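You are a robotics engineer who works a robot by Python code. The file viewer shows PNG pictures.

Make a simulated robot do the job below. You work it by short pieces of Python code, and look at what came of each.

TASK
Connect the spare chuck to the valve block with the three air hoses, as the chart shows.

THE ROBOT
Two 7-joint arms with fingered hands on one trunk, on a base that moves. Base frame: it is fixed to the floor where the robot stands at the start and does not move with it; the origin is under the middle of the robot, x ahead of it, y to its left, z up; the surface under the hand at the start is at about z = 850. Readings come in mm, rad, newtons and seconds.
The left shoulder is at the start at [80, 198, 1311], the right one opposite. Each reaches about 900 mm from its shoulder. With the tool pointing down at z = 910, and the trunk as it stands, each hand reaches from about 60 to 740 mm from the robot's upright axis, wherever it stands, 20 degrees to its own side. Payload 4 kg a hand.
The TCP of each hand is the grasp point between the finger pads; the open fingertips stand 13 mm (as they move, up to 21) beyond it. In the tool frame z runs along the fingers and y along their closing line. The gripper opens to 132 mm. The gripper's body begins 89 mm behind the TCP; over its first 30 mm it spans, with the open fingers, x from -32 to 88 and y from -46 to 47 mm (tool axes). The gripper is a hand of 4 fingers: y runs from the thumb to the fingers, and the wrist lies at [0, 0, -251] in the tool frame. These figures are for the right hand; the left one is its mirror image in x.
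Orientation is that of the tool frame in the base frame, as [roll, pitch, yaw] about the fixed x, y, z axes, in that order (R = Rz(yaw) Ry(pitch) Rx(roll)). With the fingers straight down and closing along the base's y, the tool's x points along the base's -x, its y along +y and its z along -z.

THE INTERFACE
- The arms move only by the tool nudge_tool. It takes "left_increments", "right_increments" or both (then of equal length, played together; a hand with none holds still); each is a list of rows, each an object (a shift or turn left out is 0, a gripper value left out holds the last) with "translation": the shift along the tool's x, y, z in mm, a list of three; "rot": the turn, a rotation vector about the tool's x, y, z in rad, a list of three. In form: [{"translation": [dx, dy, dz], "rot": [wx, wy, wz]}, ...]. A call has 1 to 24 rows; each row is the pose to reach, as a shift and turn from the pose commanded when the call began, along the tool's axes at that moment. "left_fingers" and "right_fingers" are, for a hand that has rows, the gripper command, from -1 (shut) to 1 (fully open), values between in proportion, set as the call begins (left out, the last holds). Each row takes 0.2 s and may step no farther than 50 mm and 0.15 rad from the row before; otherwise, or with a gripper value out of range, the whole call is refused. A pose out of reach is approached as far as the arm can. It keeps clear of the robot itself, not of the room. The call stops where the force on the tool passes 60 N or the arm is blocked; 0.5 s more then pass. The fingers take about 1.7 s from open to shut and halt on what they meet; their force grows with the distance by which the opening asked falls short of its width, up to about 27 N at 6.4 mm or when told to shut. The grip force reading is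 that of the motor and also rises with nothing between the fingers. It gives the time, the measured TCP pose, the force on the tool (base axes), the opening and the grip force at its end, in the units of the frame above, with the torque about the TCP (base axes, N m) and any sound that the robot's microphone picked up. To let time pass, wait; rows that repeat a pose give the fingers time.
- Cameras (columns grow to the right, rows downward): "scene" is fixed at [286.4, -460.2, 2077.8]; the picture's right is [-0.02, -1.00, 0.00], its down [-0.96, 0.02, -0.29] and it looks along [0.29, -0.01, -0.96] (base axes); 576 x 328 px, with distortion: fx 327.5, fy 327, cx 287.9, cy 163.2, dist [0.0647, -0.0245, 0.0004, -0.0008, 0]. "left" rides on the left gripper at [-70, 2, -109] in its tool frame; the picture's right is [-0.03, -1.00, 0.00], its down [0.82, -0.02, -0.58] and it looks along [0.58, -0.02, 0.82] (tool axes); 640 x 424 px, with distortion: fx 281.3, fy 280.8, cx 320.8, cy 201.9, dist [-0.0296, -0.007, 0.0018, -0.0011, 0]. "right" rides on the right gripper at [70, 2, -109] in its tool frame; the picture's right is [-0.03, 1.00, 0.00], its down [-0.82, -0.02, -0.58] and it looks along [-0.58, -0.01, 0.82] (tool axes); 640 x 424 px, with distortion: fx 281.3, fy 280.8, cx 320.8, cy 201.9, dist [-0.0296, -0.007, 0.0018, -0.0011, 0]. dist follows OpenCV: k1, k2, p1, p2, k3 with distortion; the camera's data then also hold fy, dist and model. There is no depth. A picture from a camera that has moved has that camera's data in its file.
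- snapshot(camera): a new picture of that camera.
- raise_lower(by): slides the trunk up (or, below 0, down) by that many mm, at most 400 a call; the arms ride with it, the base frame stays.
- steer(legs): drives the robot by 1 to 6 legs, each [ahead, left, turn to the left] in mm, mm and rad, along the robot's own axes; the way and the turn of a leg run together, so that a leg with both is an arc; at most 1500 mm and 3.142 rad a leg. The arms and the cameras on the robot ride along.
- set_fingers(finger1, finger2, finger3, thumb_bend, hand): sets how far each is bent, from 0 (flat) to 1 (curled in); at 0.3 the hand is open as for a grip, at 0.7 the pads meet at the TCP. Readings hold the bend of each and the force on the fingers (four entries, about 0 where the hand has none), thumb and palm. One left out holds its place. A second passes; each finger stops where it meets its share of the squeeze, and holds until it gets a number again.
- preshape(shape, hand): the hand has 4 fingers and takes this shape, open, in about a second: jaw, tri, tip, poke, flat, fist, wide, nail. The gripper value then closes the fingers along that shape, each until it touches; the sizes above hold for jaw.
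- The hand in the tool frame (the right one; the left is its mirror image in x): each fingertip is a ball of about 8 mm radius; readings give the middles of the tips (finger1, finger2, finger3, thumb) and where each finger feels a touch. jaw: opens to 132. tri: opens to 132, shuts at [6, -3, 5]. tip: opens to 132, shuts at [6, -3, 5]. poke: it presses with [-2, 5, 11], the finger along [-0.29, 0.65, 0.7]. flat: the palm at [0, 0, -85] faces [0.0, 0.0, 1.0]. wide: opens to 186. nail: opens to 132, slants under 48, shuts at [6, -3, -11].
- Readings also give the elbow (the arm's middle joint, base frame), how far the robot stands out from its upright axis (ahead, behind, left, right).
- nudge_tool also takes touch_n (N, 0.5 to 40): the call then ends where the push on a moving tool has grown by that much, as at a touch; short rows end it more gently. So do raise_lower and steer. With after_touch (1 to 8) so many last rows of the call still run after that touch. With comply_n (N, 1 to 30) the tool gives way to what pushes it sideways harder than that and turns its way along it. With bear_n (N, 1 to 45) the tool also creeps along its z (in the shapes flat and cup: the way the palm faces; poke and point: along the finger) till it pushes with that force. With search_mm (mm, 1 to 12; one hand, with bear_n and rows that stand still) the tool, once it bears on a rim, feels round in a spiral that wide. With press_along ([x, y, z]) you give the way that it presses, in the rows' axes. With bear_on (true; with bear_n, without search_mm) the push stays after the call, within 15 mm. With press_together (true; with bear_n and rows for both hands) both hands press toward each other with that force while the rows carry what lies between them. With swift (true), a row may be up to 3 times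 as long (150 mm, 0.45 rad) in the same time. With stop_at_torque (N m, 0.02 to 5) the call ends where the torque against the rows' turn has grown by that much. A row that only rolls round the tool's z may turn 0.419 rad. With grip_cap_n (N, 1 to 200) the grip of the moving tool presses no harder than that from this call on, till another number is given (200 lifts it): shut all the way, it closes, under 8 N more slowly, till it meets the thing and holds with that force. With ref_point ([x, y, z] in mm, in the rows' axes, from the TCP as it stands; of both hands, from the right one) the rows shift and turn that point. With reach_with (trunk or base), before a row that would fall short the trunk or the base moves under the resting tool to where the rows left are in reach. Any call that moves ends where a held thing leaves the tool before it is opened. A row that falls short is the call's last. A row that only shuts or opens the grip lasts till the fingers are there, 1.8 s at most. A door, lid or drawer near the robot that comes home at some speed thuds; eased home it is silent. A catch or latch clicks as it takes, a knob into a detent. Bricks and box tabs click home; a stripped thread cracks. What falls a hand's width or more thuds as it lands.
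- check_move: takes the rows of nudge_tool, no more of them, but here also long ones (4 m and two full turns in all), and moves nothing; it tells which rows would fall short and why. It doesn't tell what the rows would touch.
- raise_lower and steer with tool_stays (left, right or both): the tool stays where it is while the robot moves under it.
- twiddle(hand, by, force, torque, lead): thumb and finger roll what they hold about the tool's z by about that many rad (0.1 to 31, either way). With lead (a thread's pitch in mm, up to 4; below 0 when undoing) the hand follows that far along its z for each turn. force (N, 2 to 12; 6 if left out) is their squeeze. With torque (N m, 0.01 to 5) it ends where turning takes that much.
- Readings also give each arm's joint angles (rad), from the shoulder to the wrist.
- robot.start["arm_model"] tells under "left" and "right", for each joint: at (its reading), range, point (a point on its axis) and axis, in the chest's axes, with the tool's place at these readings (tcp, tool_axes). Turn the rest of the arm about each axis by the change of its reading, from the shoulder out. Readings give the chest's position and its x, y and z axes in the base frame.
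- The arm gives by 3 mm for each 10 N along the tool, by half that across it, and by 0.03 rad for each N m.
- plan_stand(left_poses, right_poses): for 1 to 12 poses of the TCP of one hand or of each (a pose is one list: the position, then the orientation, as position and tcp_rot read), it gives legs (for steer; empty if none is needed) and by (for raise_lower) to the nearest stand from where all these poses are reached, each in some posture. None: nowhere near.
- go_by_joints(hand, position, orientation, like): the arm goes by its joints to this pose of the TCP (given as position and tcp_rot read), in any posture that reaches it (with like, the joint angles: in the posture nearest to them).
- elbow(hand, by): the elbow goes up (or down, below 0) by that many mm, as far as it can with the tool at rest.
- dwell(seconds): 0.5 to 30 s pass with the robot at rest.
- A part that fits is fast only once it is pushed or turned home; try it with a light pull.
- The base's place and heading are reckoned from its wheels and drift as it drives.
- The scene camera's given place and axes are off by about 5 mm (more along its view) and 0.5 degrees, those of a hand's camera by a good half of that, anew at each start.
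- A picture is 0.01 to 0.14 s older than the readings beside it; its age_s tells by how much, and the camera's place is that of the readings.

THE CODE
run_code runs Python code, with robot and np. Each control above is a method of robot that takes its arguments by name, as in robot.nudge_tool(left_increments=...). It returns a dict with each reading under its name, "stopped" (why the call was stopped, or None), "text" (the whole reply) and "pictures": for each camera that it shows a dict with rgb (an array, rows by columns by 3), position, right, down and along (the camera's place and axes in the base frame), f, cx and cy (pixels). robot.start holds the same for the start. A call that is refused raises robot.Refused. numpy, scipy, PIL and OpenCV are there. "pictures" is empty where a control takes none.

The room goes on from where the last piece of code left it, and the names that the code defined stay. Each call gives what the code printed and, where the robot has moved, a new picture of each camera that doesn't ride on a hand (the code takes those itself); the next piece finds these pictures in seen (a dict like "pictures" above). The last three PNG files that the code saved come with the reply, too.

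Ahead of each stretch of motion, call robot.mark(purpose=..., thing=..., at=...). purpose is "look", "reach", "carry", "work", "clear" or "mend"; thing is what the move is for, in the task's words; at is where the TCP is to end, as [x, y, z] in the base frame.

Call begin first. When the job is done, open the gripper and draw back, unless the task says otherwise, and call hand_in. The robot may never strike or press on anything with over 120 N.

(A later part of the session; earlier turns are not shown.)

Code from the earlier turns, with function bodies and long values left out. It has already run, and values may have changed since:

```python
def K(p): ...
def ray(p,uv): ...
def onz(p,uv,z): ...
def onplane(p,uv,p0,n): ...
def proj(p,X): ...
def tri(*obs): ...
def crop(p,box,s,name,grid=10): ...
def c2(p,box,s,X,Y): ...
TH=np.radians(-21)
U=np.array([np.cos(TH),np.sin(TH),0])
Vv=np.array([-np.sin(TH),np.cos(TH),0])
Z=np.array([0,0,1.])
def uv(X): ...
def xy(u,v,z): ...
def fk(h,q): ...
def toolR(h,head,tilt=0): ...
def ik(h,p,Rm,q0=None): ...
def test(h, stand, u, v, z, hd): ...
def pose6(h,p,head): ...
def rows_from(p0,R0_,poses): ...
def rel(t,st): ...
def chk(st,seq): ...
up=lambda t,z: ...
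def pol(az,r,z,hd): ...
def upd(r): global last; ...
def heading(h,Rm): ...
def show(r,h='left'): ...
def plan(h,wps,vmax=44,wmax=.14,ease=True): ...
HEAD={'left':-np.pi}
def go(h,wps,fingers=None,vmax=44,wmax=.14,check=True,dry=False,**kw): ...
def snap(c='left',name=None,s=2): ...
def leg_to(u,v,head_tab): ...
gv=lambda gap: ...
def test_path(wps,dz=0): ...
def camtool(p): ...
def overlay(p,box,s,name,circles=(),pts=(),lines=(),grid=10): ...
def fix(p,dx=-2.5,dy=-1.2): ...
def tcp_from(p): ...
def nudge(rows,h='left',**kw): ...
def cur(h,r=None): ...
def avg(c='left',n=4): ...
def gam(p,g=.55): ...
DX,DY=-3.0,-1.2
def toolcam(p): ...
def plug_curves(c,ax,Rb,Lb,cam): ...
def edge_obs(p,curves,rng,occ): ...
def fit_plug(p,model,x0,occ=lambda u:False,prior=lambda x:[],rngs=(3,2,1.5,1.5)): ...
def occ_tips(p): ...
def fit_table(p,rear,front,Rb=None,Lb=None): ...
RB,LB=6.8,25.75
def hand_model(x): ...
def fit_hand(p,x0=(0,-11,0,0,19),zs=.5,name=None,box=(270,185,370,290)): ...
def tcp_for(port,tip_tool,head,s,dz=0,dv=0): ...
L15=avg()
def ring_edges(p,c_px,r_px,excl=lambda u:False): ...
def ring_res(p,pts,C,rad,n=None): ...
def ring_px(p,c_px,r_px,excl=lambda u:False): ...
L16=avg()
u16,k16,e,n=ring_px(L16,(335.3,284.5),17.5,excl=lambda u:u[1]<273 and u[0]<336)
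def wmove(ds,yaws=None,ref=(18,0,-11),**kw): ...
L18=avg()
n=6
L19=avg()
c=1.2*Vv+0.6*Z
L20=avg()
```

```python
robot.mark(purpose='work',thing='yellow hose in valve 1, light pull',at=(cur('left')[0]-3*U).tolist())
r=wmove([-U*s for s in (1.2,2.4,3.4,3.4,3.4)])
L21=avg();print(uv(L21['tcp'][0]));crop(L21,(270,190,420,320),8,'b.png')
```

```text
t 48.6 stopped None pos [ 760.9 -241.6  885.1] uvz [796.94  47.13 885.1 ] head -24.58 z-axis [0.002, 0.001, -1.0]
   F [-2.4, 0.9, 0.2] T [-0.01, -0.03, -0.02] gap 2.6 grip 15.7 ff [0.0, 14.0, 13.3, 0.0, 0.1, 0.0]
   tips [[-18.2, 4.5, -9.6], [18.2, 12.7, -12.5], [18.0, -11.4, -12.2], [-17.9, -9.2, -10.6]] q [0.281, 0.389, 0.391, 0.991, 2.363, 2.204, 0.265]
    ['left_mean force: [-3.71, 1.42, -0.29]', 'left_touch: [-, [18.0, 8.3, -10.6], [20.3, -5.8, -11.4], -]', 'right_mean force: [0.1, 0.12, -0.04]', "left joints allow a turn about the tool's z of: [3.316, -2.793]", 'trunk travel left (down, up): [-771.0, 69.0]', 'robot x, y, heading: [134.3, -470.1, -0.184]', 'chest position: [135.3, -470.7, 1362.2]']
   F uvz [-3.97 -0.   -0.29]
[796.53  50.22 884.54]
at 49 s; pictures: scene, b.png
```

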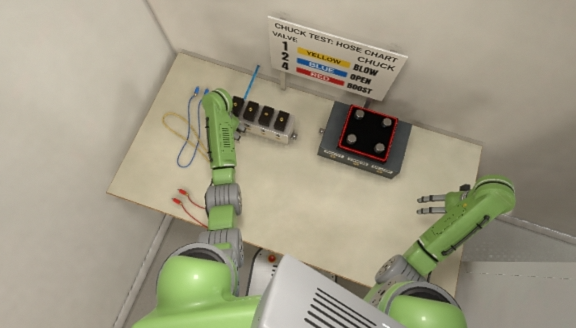

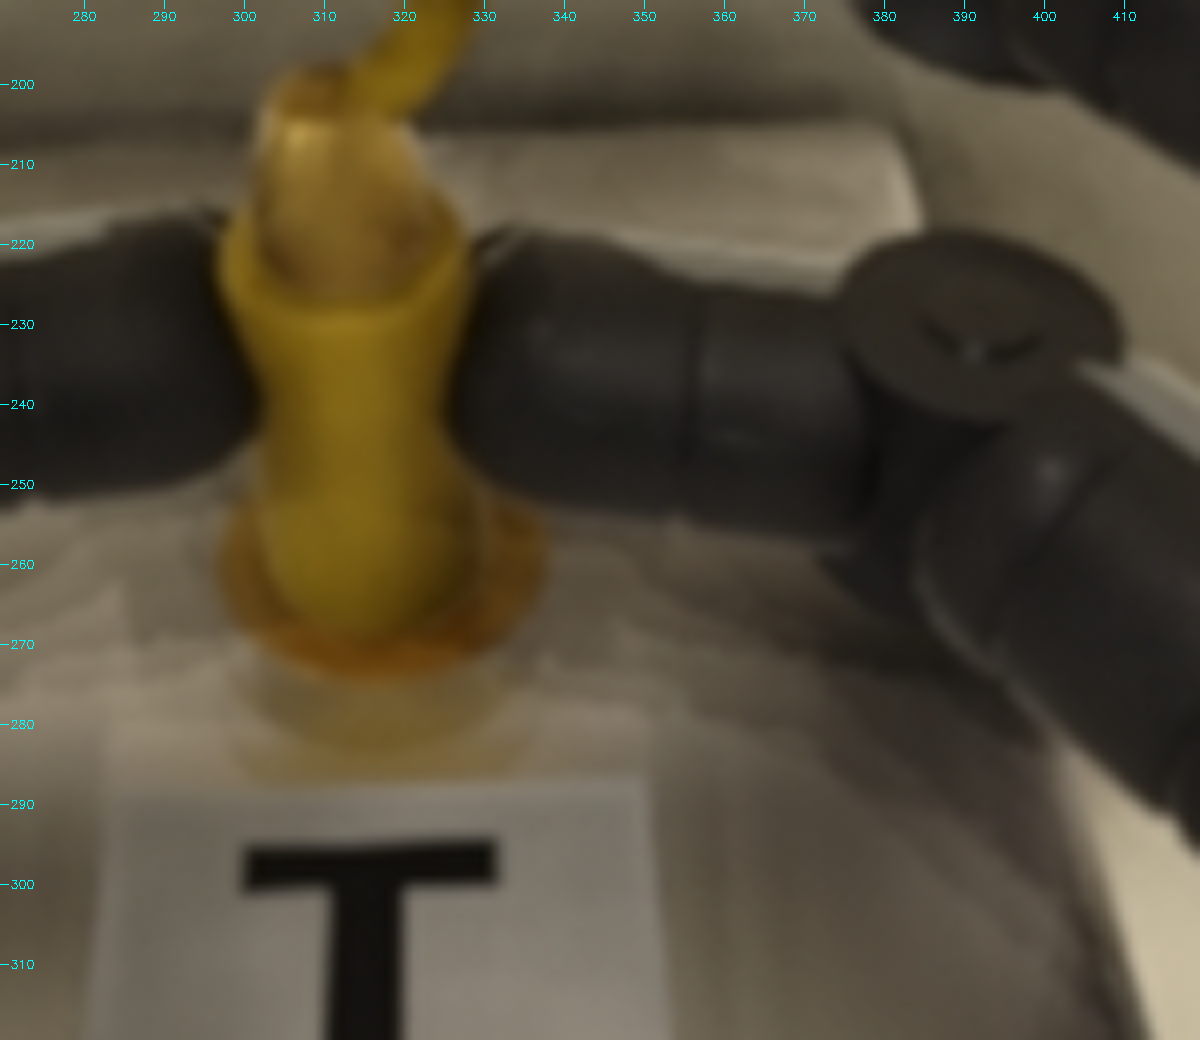

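```python
r=wmove([-U*s for s in (1.5,3,3,3,3)])
L21=avg();print(uv(L21['tcp'][0]));crop(L21,(270,190,420,320),8,'b.png')
```

```text
t 49.7 stopped None pos [ 760.1 -242.   884.9] uvz [796.34  46.47 884.9 ] head -24.58 z-axis [0.002, 0.001, -1.0]
   F [3.9, -1.8, -1.2] T [0.04, 0.04, -0.05] gap 2.2 grip 16.2 ff [0.0, 13.9, 12.8, 0.0, 0.0, 0.1]
   tips [[-18.2, 4.5, -9.6], [18.2, 12.7, -12.5], [18.0, -11.4, -12.2], [-17.9, -9.2, -10.6]] q [0.281, 0.377, 0.4, 1.0, 2.354, 2.215, 0.257]
    ['left_mean force: [4.2, -1.91, -1.62]', 'left_touch: [-, [17.8, 7.9, -10.6], [19.0, -5.8, -11.1], -]', 'right_mean force: [0.05, 0.02, -0.34]', "left joints allow a turn about the tool's z of: [3.316, -2.793]", 'trunk travel left (down, up): [-771.0, 69.0]', 'robot x, y, heading: [134.3, -470.1, -0.184]', 'chest position: [136.8, -471.3, 1362.1]']
   F uvz [ 4.61 -0.28 -1.62]
[796.45  47.74 885.74]
at 50 s; pictures: scene, b.png
```

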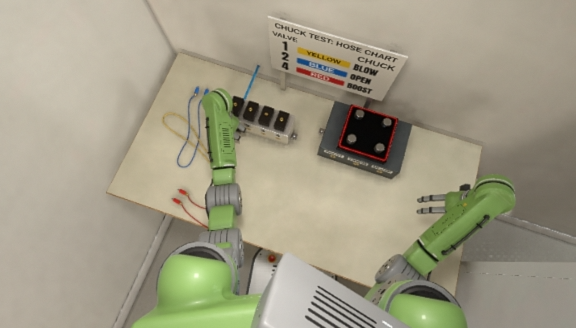

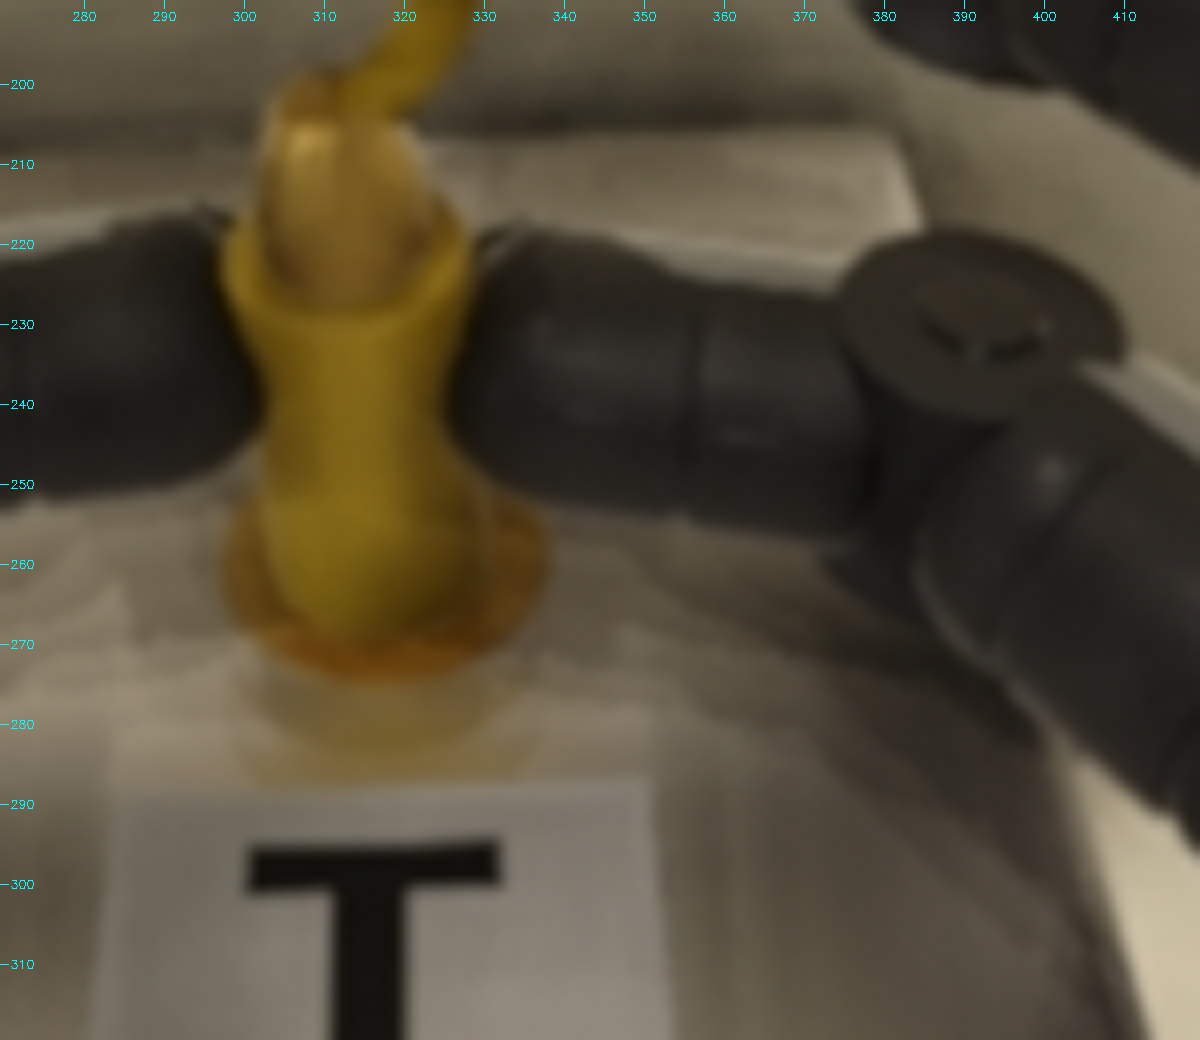

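```python
t,Rm=cur('left')
robot.mark(purpose='clear',thing='yellow hose in valve 1',at=(t+22*Z-4*U).tolist())
r=wmove([1.6*U-.6*Z]*3+[1*U+3*Z],left_fingers=gv(32))
t,Rm=cur('left')
robot.mark(purpose='reach',thing='yellow hose, chuck end',at=[523,-216,848])
r=go('left',[(t+20*Z-6*U,np.radians(-25)),(xy(720,30,912),np.radians(-62)),(np.array([523,-215.7,888.]),np.radians(-139))])
L22=avg();print(L22['tcp'][0]);crop(L22,(0,0,640,424),2,'a.png',0);crop(L22,(240,110,400,270),6,'b.png')
```

```text
t 51.0 stopped None pos [ 759.4 -240.5  890.2] uvz [795.15  47.62 890.2 ] head -24.58 z-axis [0.004, -0.0, -1.0]
   F [-0.5, -0.9, 0.6] T [0.0, -0.03, 0.0] gap 32.5 grip 0.0 ff [0.0, 0.1, 0.0, 0.1, 0.0, 0.0]
   tips [[-17.9, 24.5, -11.1], [17.2, 24.7, -10.9], [17.5, -24.6, -11.0], [-17.3, -23.4, -10.9]] q [0.283, 0.38, 0.407, 0.998, 2.349, 2.225, 0.25]
    ["left joints allow a turn about the tool's z of: [3.316, -2.793]", 'trunk travel left (down, up): [-771.0, 69.0]', 'robot x, y, heading: [134.2, -470.0, -0.184]', 'chest position: [135.3, -471.2, 1361.5]']
   F uvz [-0.14 -1.02  0.6 ]
t 54.6 stopped None pos [ 523.7 -215.7  887.3] uvz [566.22 -13.7  887.3 ] head -139.0 z-axis [0.003, -0.002, -1.0]
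   F [0.1, -0.4, -1.5] T [0.01, 0.03, 0.0] gap 32.8 grip 0.1 ff [0.0, 0.0, 0.1, 0.0, 0.0, 0.0]
   tips [[-17.9, 24.5, -11.1], [17.2, 24.7, -10.9], [17.5, -24.6, -11.0], [-17.3, -23.4, -10.9]] q [0.456, -0.74, 1.11, 1.463, 2.299, 2.307, -1.97]
    ["left joints allow a turn about the tool's z of: [0.0, -5.411]", 'trunk travel left (down, up): [-771.0, 69.0]', 'robot x, y, heading: [134.2, -470.1, -0.184]', 'chest position: [133.1, -470.7, 1361.4]']
[ 523.98 -214.91  886.33]
at 55 s; pictures: scene, a.png, b.png
```

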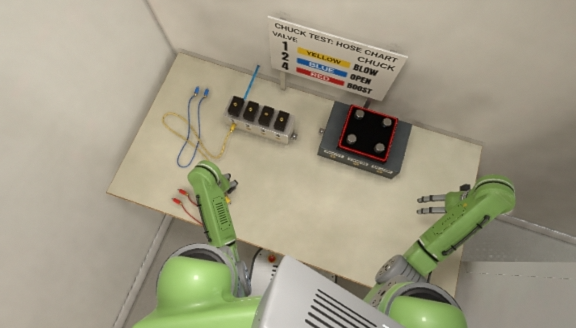

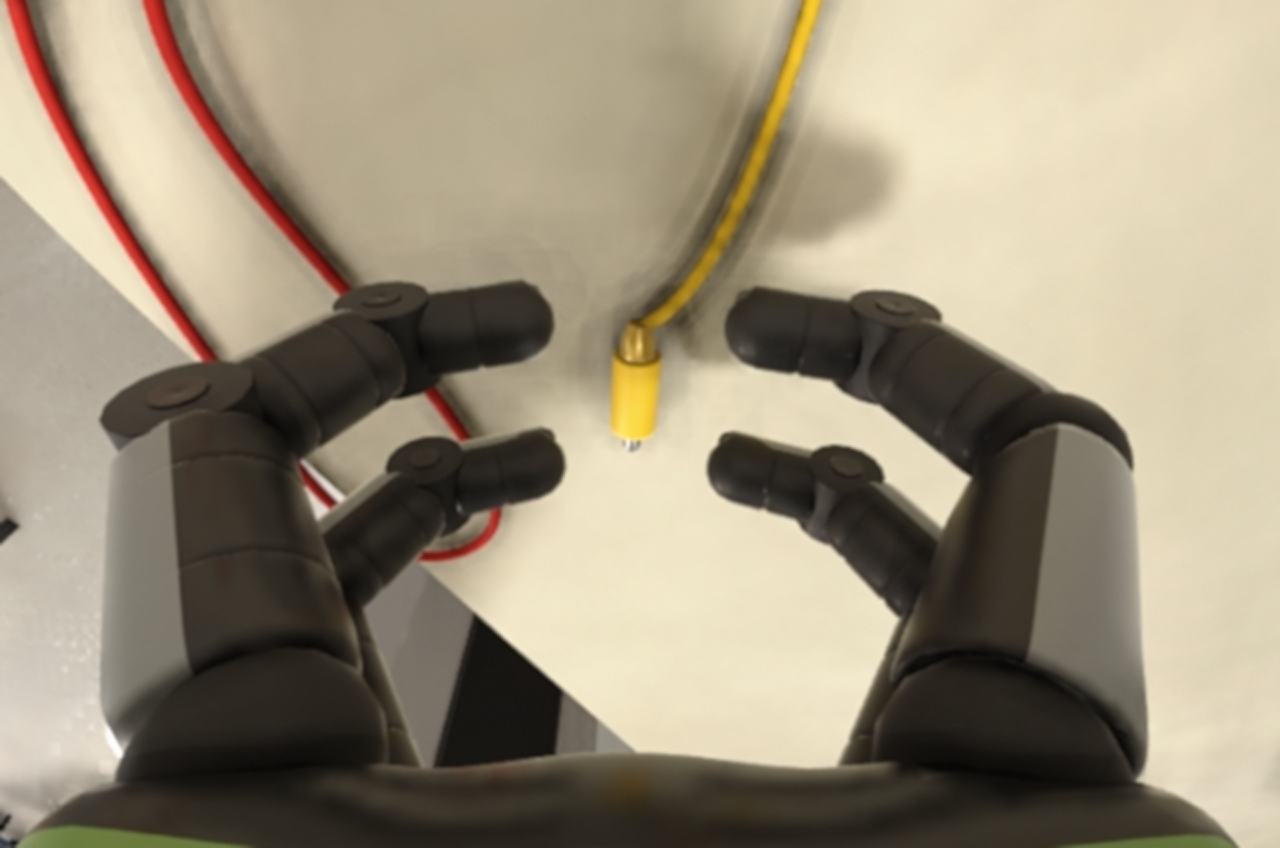

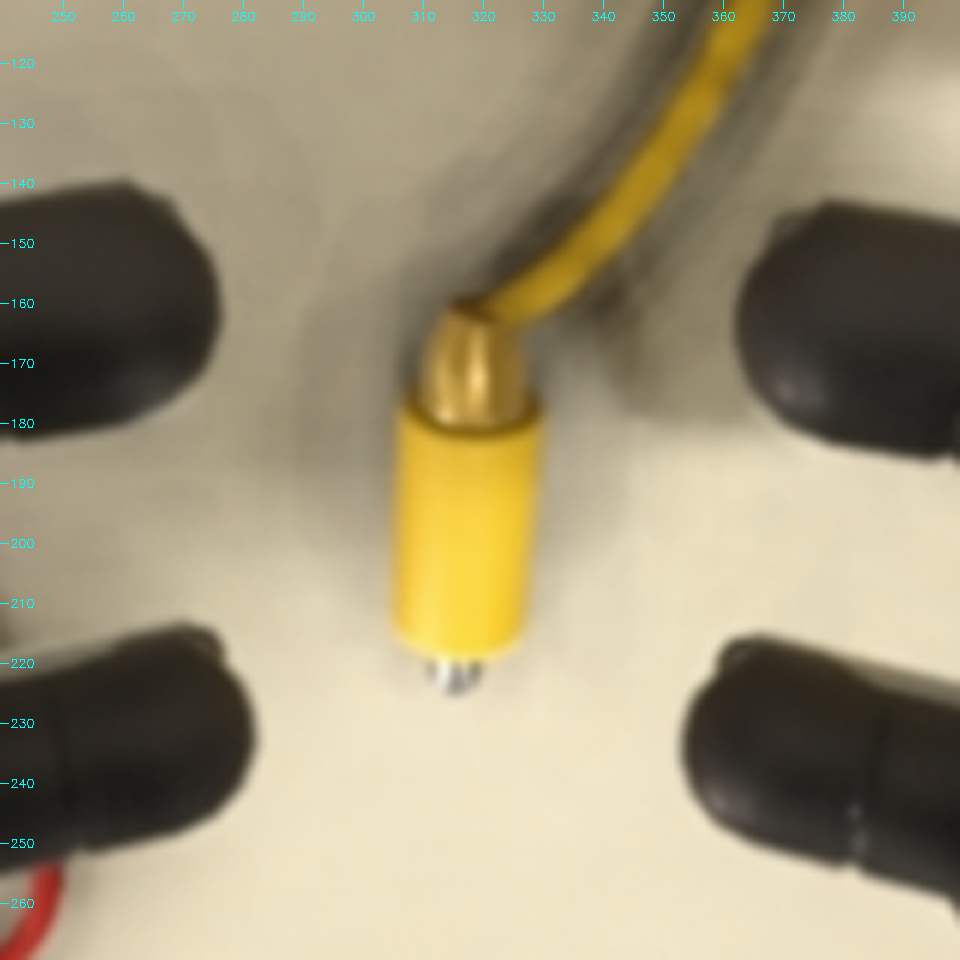

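```python
def plan_pick(p,rear,front,hose_px,skew=0,dy=0,d=18.5,name=None,box=(260,130,380,250)):
    x,e,c,m=fit_table(p,rear,front,RB,LB);cf,ax,_,_=m(x);q=fix(p,DX,DY)
    h=x[2]+2*np.pi*np.round((HEAD['left']-x[2])/(2*np.pi))+np.radians(skew);Rn=toolR('left',h)
    G=cf-d*ax-18*Rn[:,0]-dy*Rn[:,1]
    print('plug front',uv(cf),'head',np.degrees(x[2]).round(1),'rms',round(e,2),'G',G,'hand head',np.degrees(h).round(1))
    print('  points in new tool frame',[(Rn.T@(onz(q,k,853)-G)).round(1)[:2].tolist() for k in hose_px])
    if name: overlay(q,box,8,name,lines=list(plug_curves(cf,ax,RB,LB,np.array(p['position'])).values()))
    return G,h
G,hp=plan_pick(L22,(318,182.5),(315.5,219.5),[(335,154),(345,141),(355,127),(363,112),(222,205),(240,232)],skew=-4,dy=3,name='a.png')
S2=avg('scene');crop(S2,(150,75,300,245),6,'b.png')
```

```text
plug front [548.26 -45.01 856.8 ] head -140.6 rms 0.22 G [ 526.43 -218.8   856.8 ] hand head -144.6
  points in new tool frame [[-2.6, -4.2], [-10.8, -8.3], [-19.2, -12.1], [-27.5, -14.6], [40.6, 60.3], [61.9, 49.8]]
at 55 s; pictures: a.png, b.png
```

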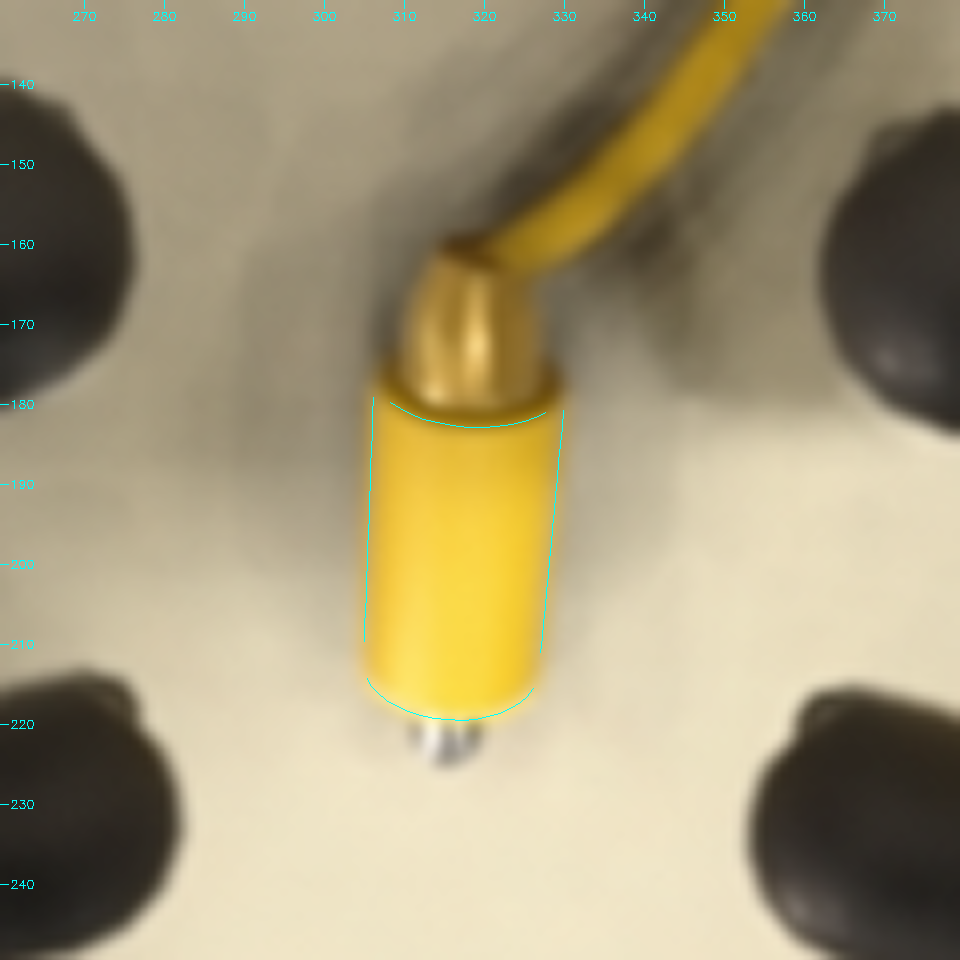

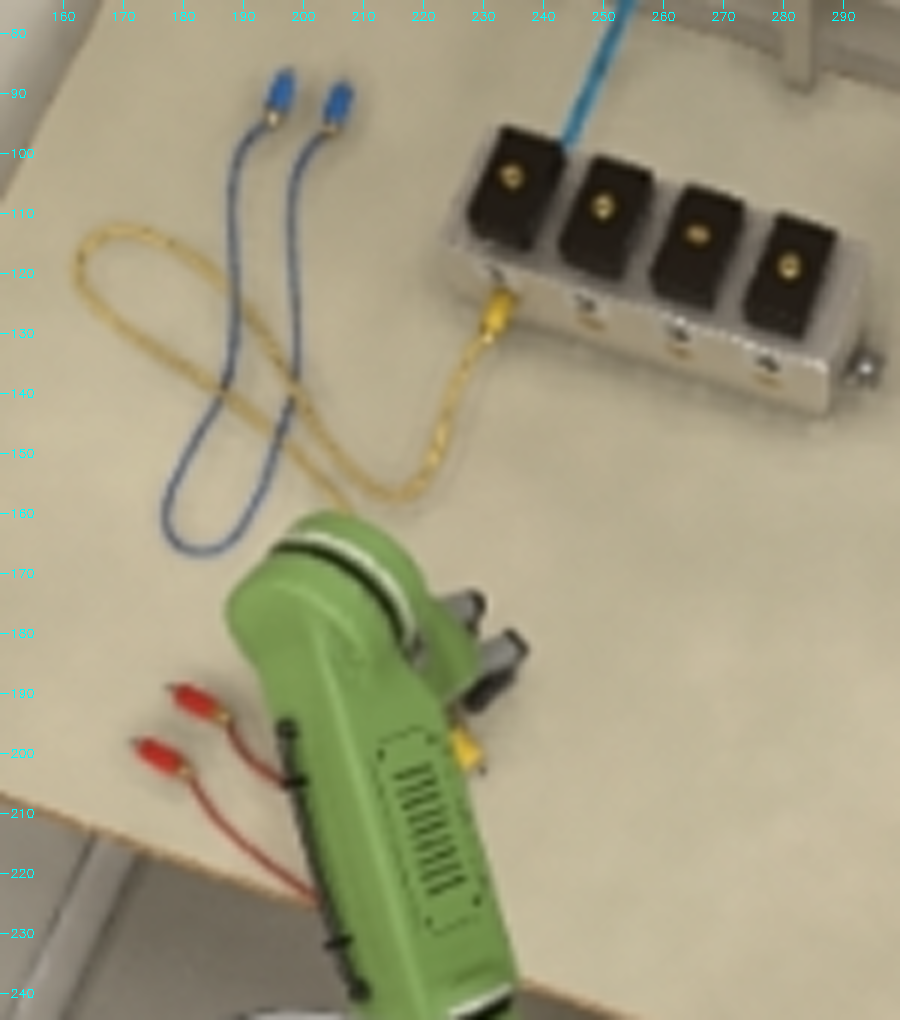

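```python
def descend(G,h):
    t,Rm=cur('left')
    if t[2]>866:
        # quick part, then the last millimetres by touch in the same line
        pass
    return go('left',[(np.r_[G[:2],max(868,min(t[2]-4,872))],h),(np.r_[G[:2],844],h)],vmax=5,wmax=.06,touch_n=3)
robot.mark(purpose='reach',thing='yellow hose, chuck end',at=[G[0],G[1],847.5])
r=descend(G,hp)
L23=avg();print(L23['tcp'][0]);crop(L23,(240,130,400,290),6,'a.png')
if L23['tcp'][0][2]<849.6:
    r=nudge([(0,0,0)]*2,left_fingers=-1,grip_cap_n=5,bear_n=3)
    L24=avg();crop(L24,(240,130,400,290),6,'b.png')
```

```text
t 57.5 stopped stopped in row 11 (left hand): the force on the tool changed by as much as was asked; the commanded pose now lies on the row's line, as far along as the tool got pos [ 526.4 -219.6  847. ] uvz [570.13 -16.37 847.  ] head -144.61 z-axis [-0.006, 0.004, -1.0]
   F [1.1, 0.1, 1.1] T [-0.01, 0.01, -0.01] gap 32.8 grip 0.1 ff [0.1, 0.2, 0.5, 0.1, 0.2, 0.0]
   tips [[-17.9, 24.5, -11.1], [17.2, 24.7, -10.9], [17.5, -24.6, -11.0], [-17.3, -23.4, -10.9]] q [0.433, -0.679, 1.002, 1.415, 2.379, 2.171, -1.962]
    ['left_touch: [-, -, [14.4, -18.6, -2.1], -]', "left joints allow a turn about the tool's z of: [0.698, -5.061]", 'trunk travel left (down, up): [-771.0, 69.0]', 'robot x, y, heading: [134.2, -470.1, -0.184]', 'chest position: [133.2, -470.9, 1361.4]', "stopped in row 11 (left hand): the force on the tool changed by as much as was asked; the commanded pose now lies on the row's line, as far along as the tool got"]
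[ 526.   -220.02  846.47]
t 58.8 stopped None pos [ 526.5 -220.   846.7] uvz [570.37 -16.71 846.7 ] head -144.61 z-axis [-0.006, 0.004, -1.0]
   F [0.2, 0.0, 3.2] T [-0.01, 0.0, -0.02] gap 11.6 grip 0.0 ff [0.3, 1.8, 0.9, 0.1, 1.3, 0.0]
   tips [[-17.8, 10.5, -10.5], [17.9, 14.4, -11.2], [18.4, -15.2, -10.3], [-17.3, -12.6, -11.1]] q [0.431, -0.679, 1.0, 1.415, 2.381, 2.169, -1.96]
    ['left_mean force: [-0.05, 0.09, 3.47]', 'left_touch: [[-17.9, 10.0, -3.3], [17.1, 9.9, -8.1], [19.5, -11.5, -7.1], [-18.3, -12.2, -3.3]]', 'right_mean force: [-0.09, 0.07, 0.04]', "left joints allow a turn about the tool's z of: [0.698, -5.061]", 'trunk travel left (down, up): [-771.0, 69.0]', 'robot x, y, heading: [134.2, -470.1, -0.184]', 'chest position: [133.1, -470.9, 1361.5]']
at 59 s; pictures: scene, a.png, b.png
```

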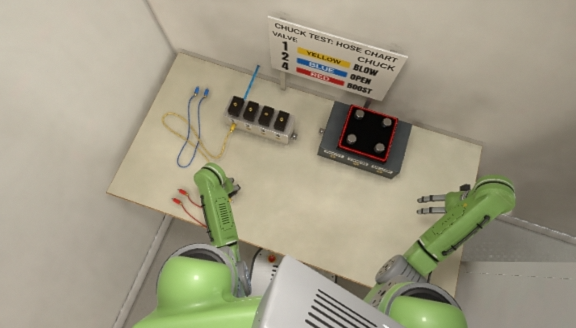

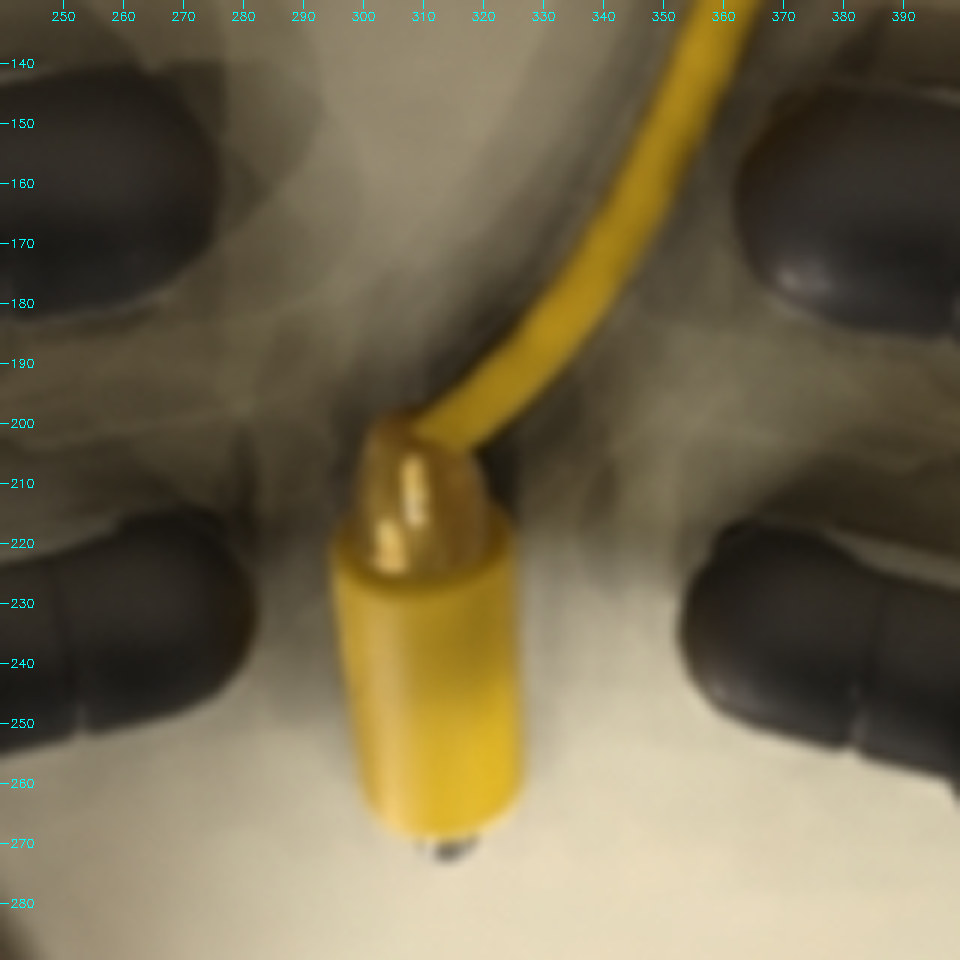

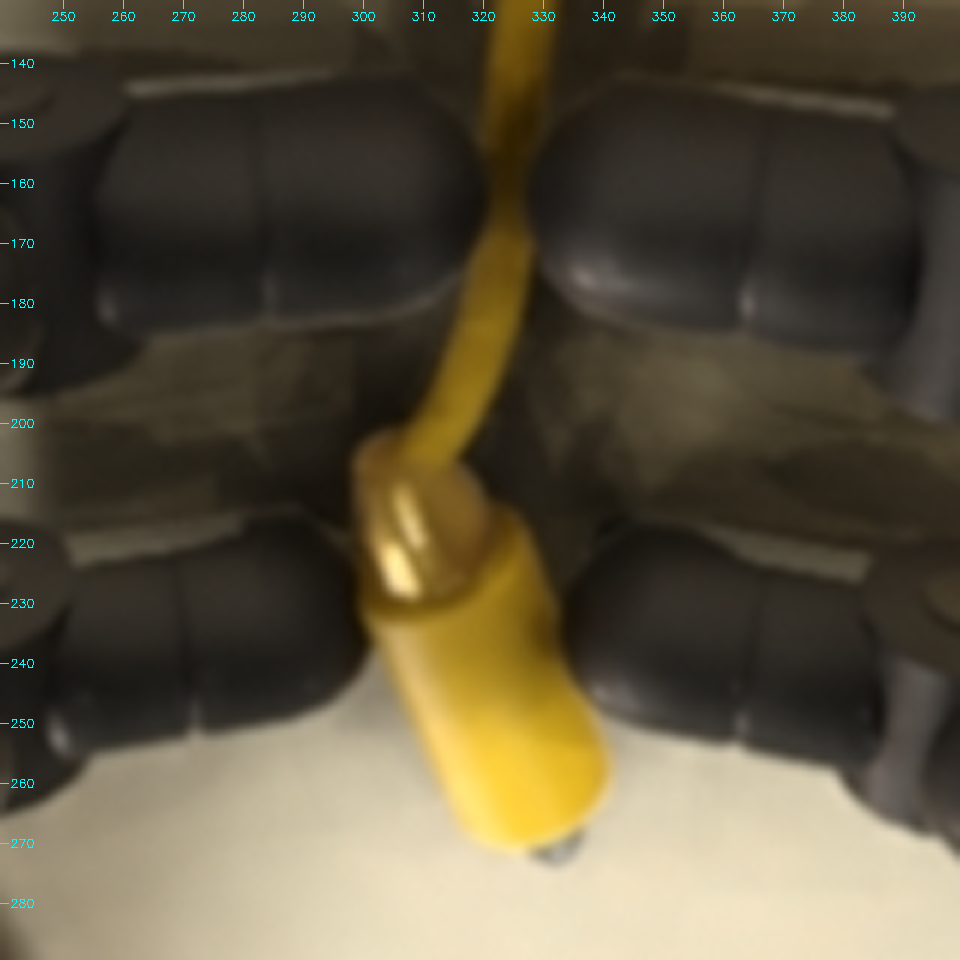

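```python
robot.mark(purpose='carry',thing='yellow hose to BLOW',at=xy(797,-537,886).tolist())
r=nudge([(0,0,0)]*3+[(0,0,-8*i) for i in range(1,5)])
L25=avg();print(L25['tcp'][0]);x=fit_hand(L25,(0,-11,-.32,.03,18),name='a.png')
```

```text
t 60.9 stopped None pos [ 525.4 -219.7  878.4] uvz [569.24 -16.82 878.4 ] head -144.5 z-axis [-0.006, 0.003, -1.0]
   F [-0.1, 0.5, -0.3] T [0.0, 0.0, 0.03] gap 4.4 grip 4.9 ff [0.0, 4.1, 3.4, 0.0, 0.0, 0.0]
   tips [[-17.9, 5.4, -10.3], [17.9, 13.0, -11.2], [17.8, -13.7, -10.9], [-18.2, -10.2, -10.7]] q [0.433, -0.728, 1.098, 1.438, 2.307, 2.283, -2.035]
    ['left_touch: [-, [17.3, 8.3, -10.6], [20.5, -7.8, -10.3], -]', "left joints allow a turn about the tool's z of: [0.0, -5.411]", 'trunk travel left (down, up): [-771.0, 69.0]', 'robot x, y, heading: [134.2, -470.1, -0.184]', 'chest position: [133.3, -470.6, 1361.4]']
[ 525.76 -218.94  877.59]
y,z [  0.5  -11.27] yaw -17.8 pitch 1.5 d 17.68 rms 0.3 {'front': 17, 'rear': 9, 's1': 9, 's2': 4} tip [ 43.87  -7.8  -10.54]
at 61 s; pictures: scene, a.png
```

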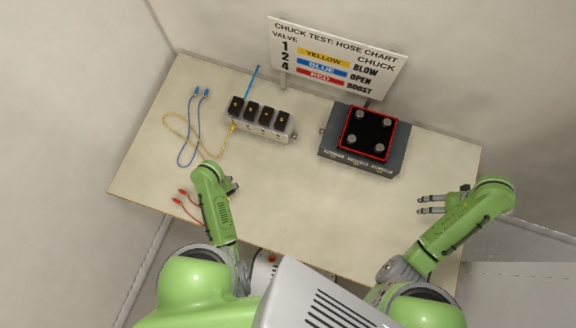

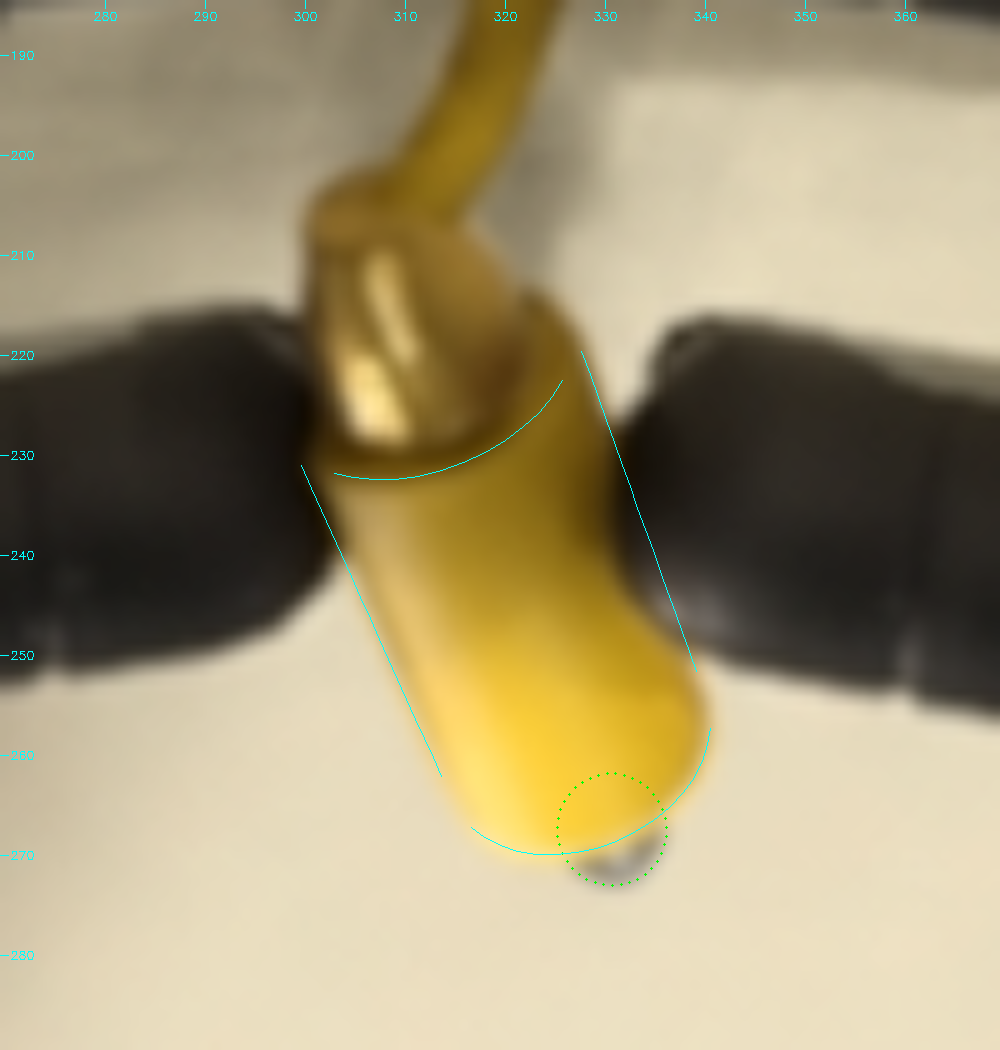

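```python
t,Rm=cur('left')
r=go('left',[(xy(590,-110,905),np.radians(-122)),(xy(645,-270,915),np.radians(-80)),(xy(690,-400,915),np.radians(-48))],vmax=32,wmax=.12,fingers=-1,grip_cap_n=10)
L26=avg();crop(L26,(0,0,640,424),2,'a.png',0);x=fit_hand(L26,(0,-11,-.32,.03,18))
S3=avg('scene');crop(S3,(150,75,350,245),6,'b.png')
```

```text
t 64.6 stopped None pos [ 500.7 -622.3  914.5] uvz [ 690.46 -401.53  914.5 ] head -48.19 z-axis [0.004, -0.002, -1.0]
   F [0.4, -0.7, 0.1] T [-0.01, -0.03, 0.0] gap 3.5 grip 10.1 ff [0.0, 7.9, 7.2, 0.0, 0.1, 0.0]
   tips [[-18.3, 4.9, -11.2], [17.9, 13.0, -11.2], [17.9, -12.8, -12.2], [-19.2, -8.9, -11.3]] q [-0.738, 0.101, 0.365, 1.564, 1.953, 2.742, 0.464]
    ['left_touch: [-, [16.7, 7.9, -11.6], [20.1, -6.3, -11.6], -]', "left joints allow a turn about the tool's z of: [3.84, -2.618]", 'trunk travel left (down, up): [-771.0, 69.0]', 'robot x, y, heading: [134.2, -470.1, -0.184]', 'chest position: [134.6, -472.7, 1364.1]']
y,z [  0.65 -10.76] yaw -15.8 pitch 0.9 d 18.14 rms 0.35 {'front': 17, 'rear': 9, 's1': 9, 's2': 3} tip [ 44.59  -6.88 -10.33]
at 65 s; pictures: scene, a.png, b.png
```

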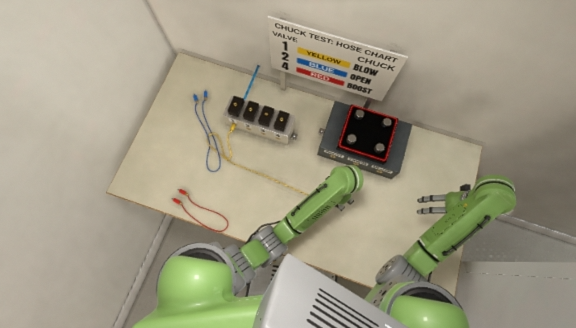

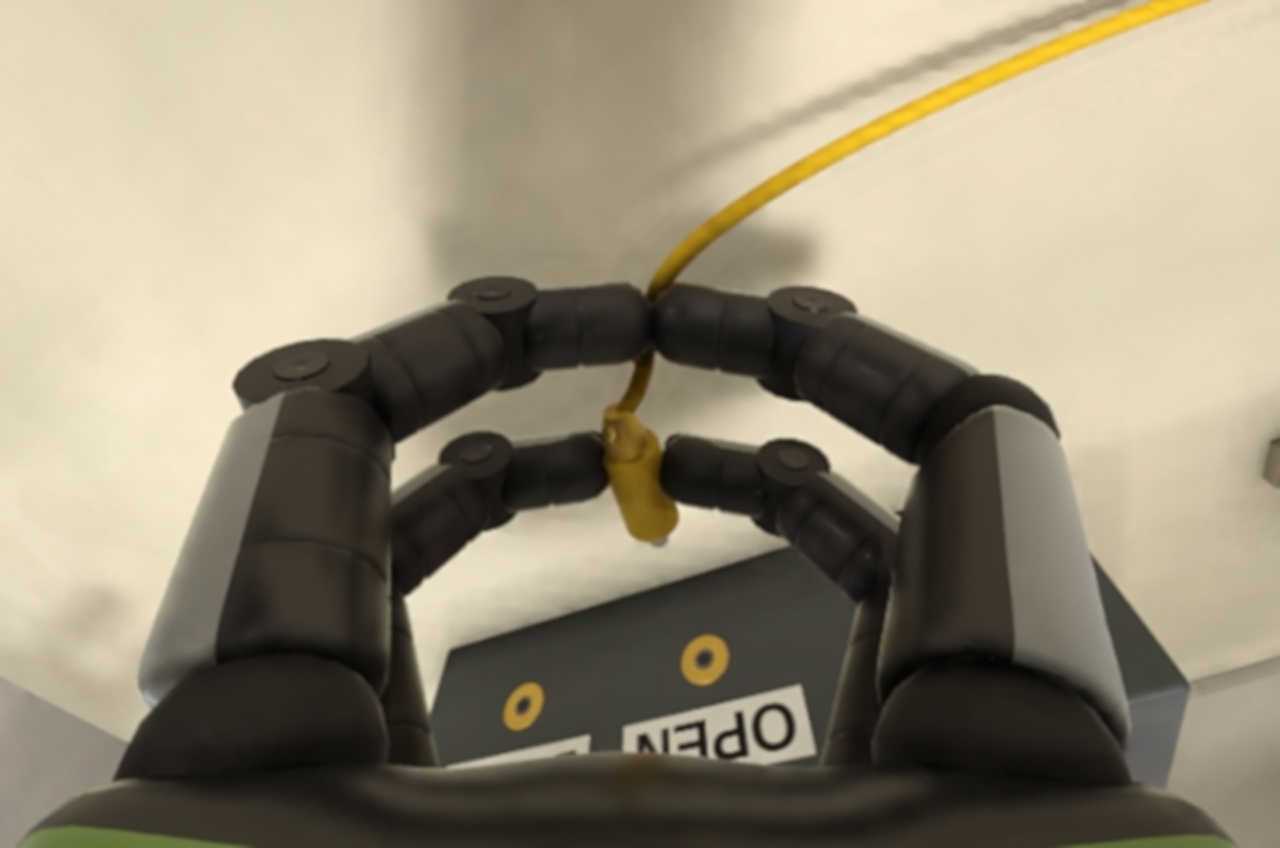

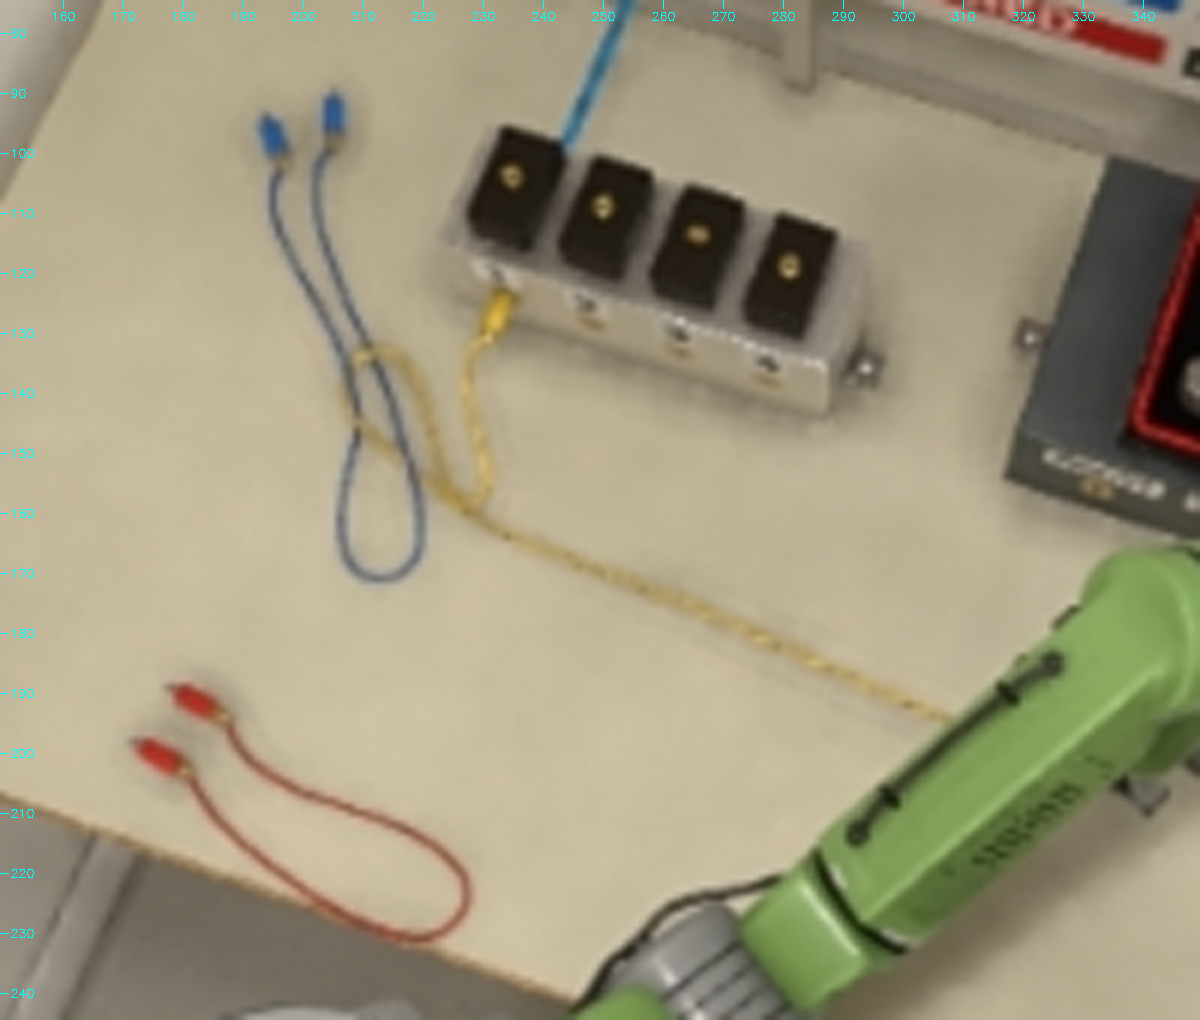

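```python
q=fix(L26,DX,DY)
for c,rp_ in [((352.3,330),12.3),((261.8,352.8),11)]:
    u,k,e,n=ring_px(L26,c,rp_);print(u,k,e,n)
    for z in (892,896):
        X=onz(q,u,z);print('   ',uv(X),'R',k*np.linalg.norm(X-q['position']))
print('foot',[uv(onz(q,u,850)) for u in [(225,325),(300,301.7),(385,276.5)]])
print('valve ports at z 896',[uv(onz(fix(L15,DX,DY),u,896)) for u in [(351.67,299.07),(269.02,313.27)]],uv(onz(fix(L16,DX,DY),u16,896)))
```

```text
[351.76 329.01] 0.044961078013667506 0.11593261918279207 72
    [ 842.15 -443.32  892.  ] R 11.812527146110238
    [ 835.52 -441.12  896.  ] R 11.450734584207932
[261.33 352.3 ] 0.040118865553147746 0.16853109866998928 72
    [ 842.81 -534.    892.  ] R 12.071467976972308
    [ 836.16 -529.03  896.  ] R 11.70174460861175
foot [array([ 843.61, -589.73,  850.  ]), array([ 841.4 , -494.87,  850.  ]), array([ 841.65, -405.36,  850.  ])]
valve ports at z 896 [array([829.68,  46.89, 896.  ]), array([830.14, -12.4 , 896.  ])] [830.69  45.44 896.  ]
at 65 s; pictures: none, as the robot has not moved
```

```python
tipT=np.array([44.5,-6.9,-10.1]);hI=TH+np.radians(-7);PT=xy(838,-531,895)
r=go('left',[(xy(725,-500,900),np.radians(-33)),(tcp_for(PT,tipT,hI,25),hI)],vmax=24,wmax=.1)
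L27=avg();print(uv(L27['tcp'][0]));crop(L27,(0,0,640,424),2,'a.png',0);crop(L27,(270,190,400,330),8,'c.png');x=fit_hand(L27,(0,-11,-.28,.03,18))
S4=avg('scene');crop(S4,(150,75,350,245),6,'b.png')
```

```text
t 66.9 stopped None pos [ 526.6 -774.5  885.8] uvz [ 769.18 -534.34  885.8 ] head -28.07 z-axis [0.006, -0.002, -1.0]
   F [0.4, 0.1, -0.6] T [-0.01, 0.01, -0.01] gap 3.5 grip 10.2 ff [0.0, 7.8, 6.9, 0.0, 0.0, 0.0]
   tips [[-18.6, 4.5, -11.1], [17.9, 13.0, -11.2], [17.9, -12.8, -12.2], [-19.2, -8.9, -11.3]] q [-0.866, 0.74, -0.061, 1.026, 2.426, 2.094, 1.414]
    ['left_touch: [-, [16.3, 6.8, -11.5], [19.6, -7.8, -10.5], -]', "left joints allow a turn about the tool's z of: [4.363, -1.571]", 'trunk travel left (down, up): [-774.0, 66.0]', 'robot x, y, heading: [134.2, -470.1, -0.184]', 'chest position: [133.9, -472.9, 1364.9]']
[ 768.87 -532.68  885.26]
y,z [  0.26 -13.29] yaw -15.4 pitch 1.7 d 15.9 rms 0.4 {'front': 17, 'rear': 9, 's1': 9, 's2': 3} tip [ 42.47  -6.5  -12.52]
at 67 s; pictures: scene, a.png, c.png, b.png
```

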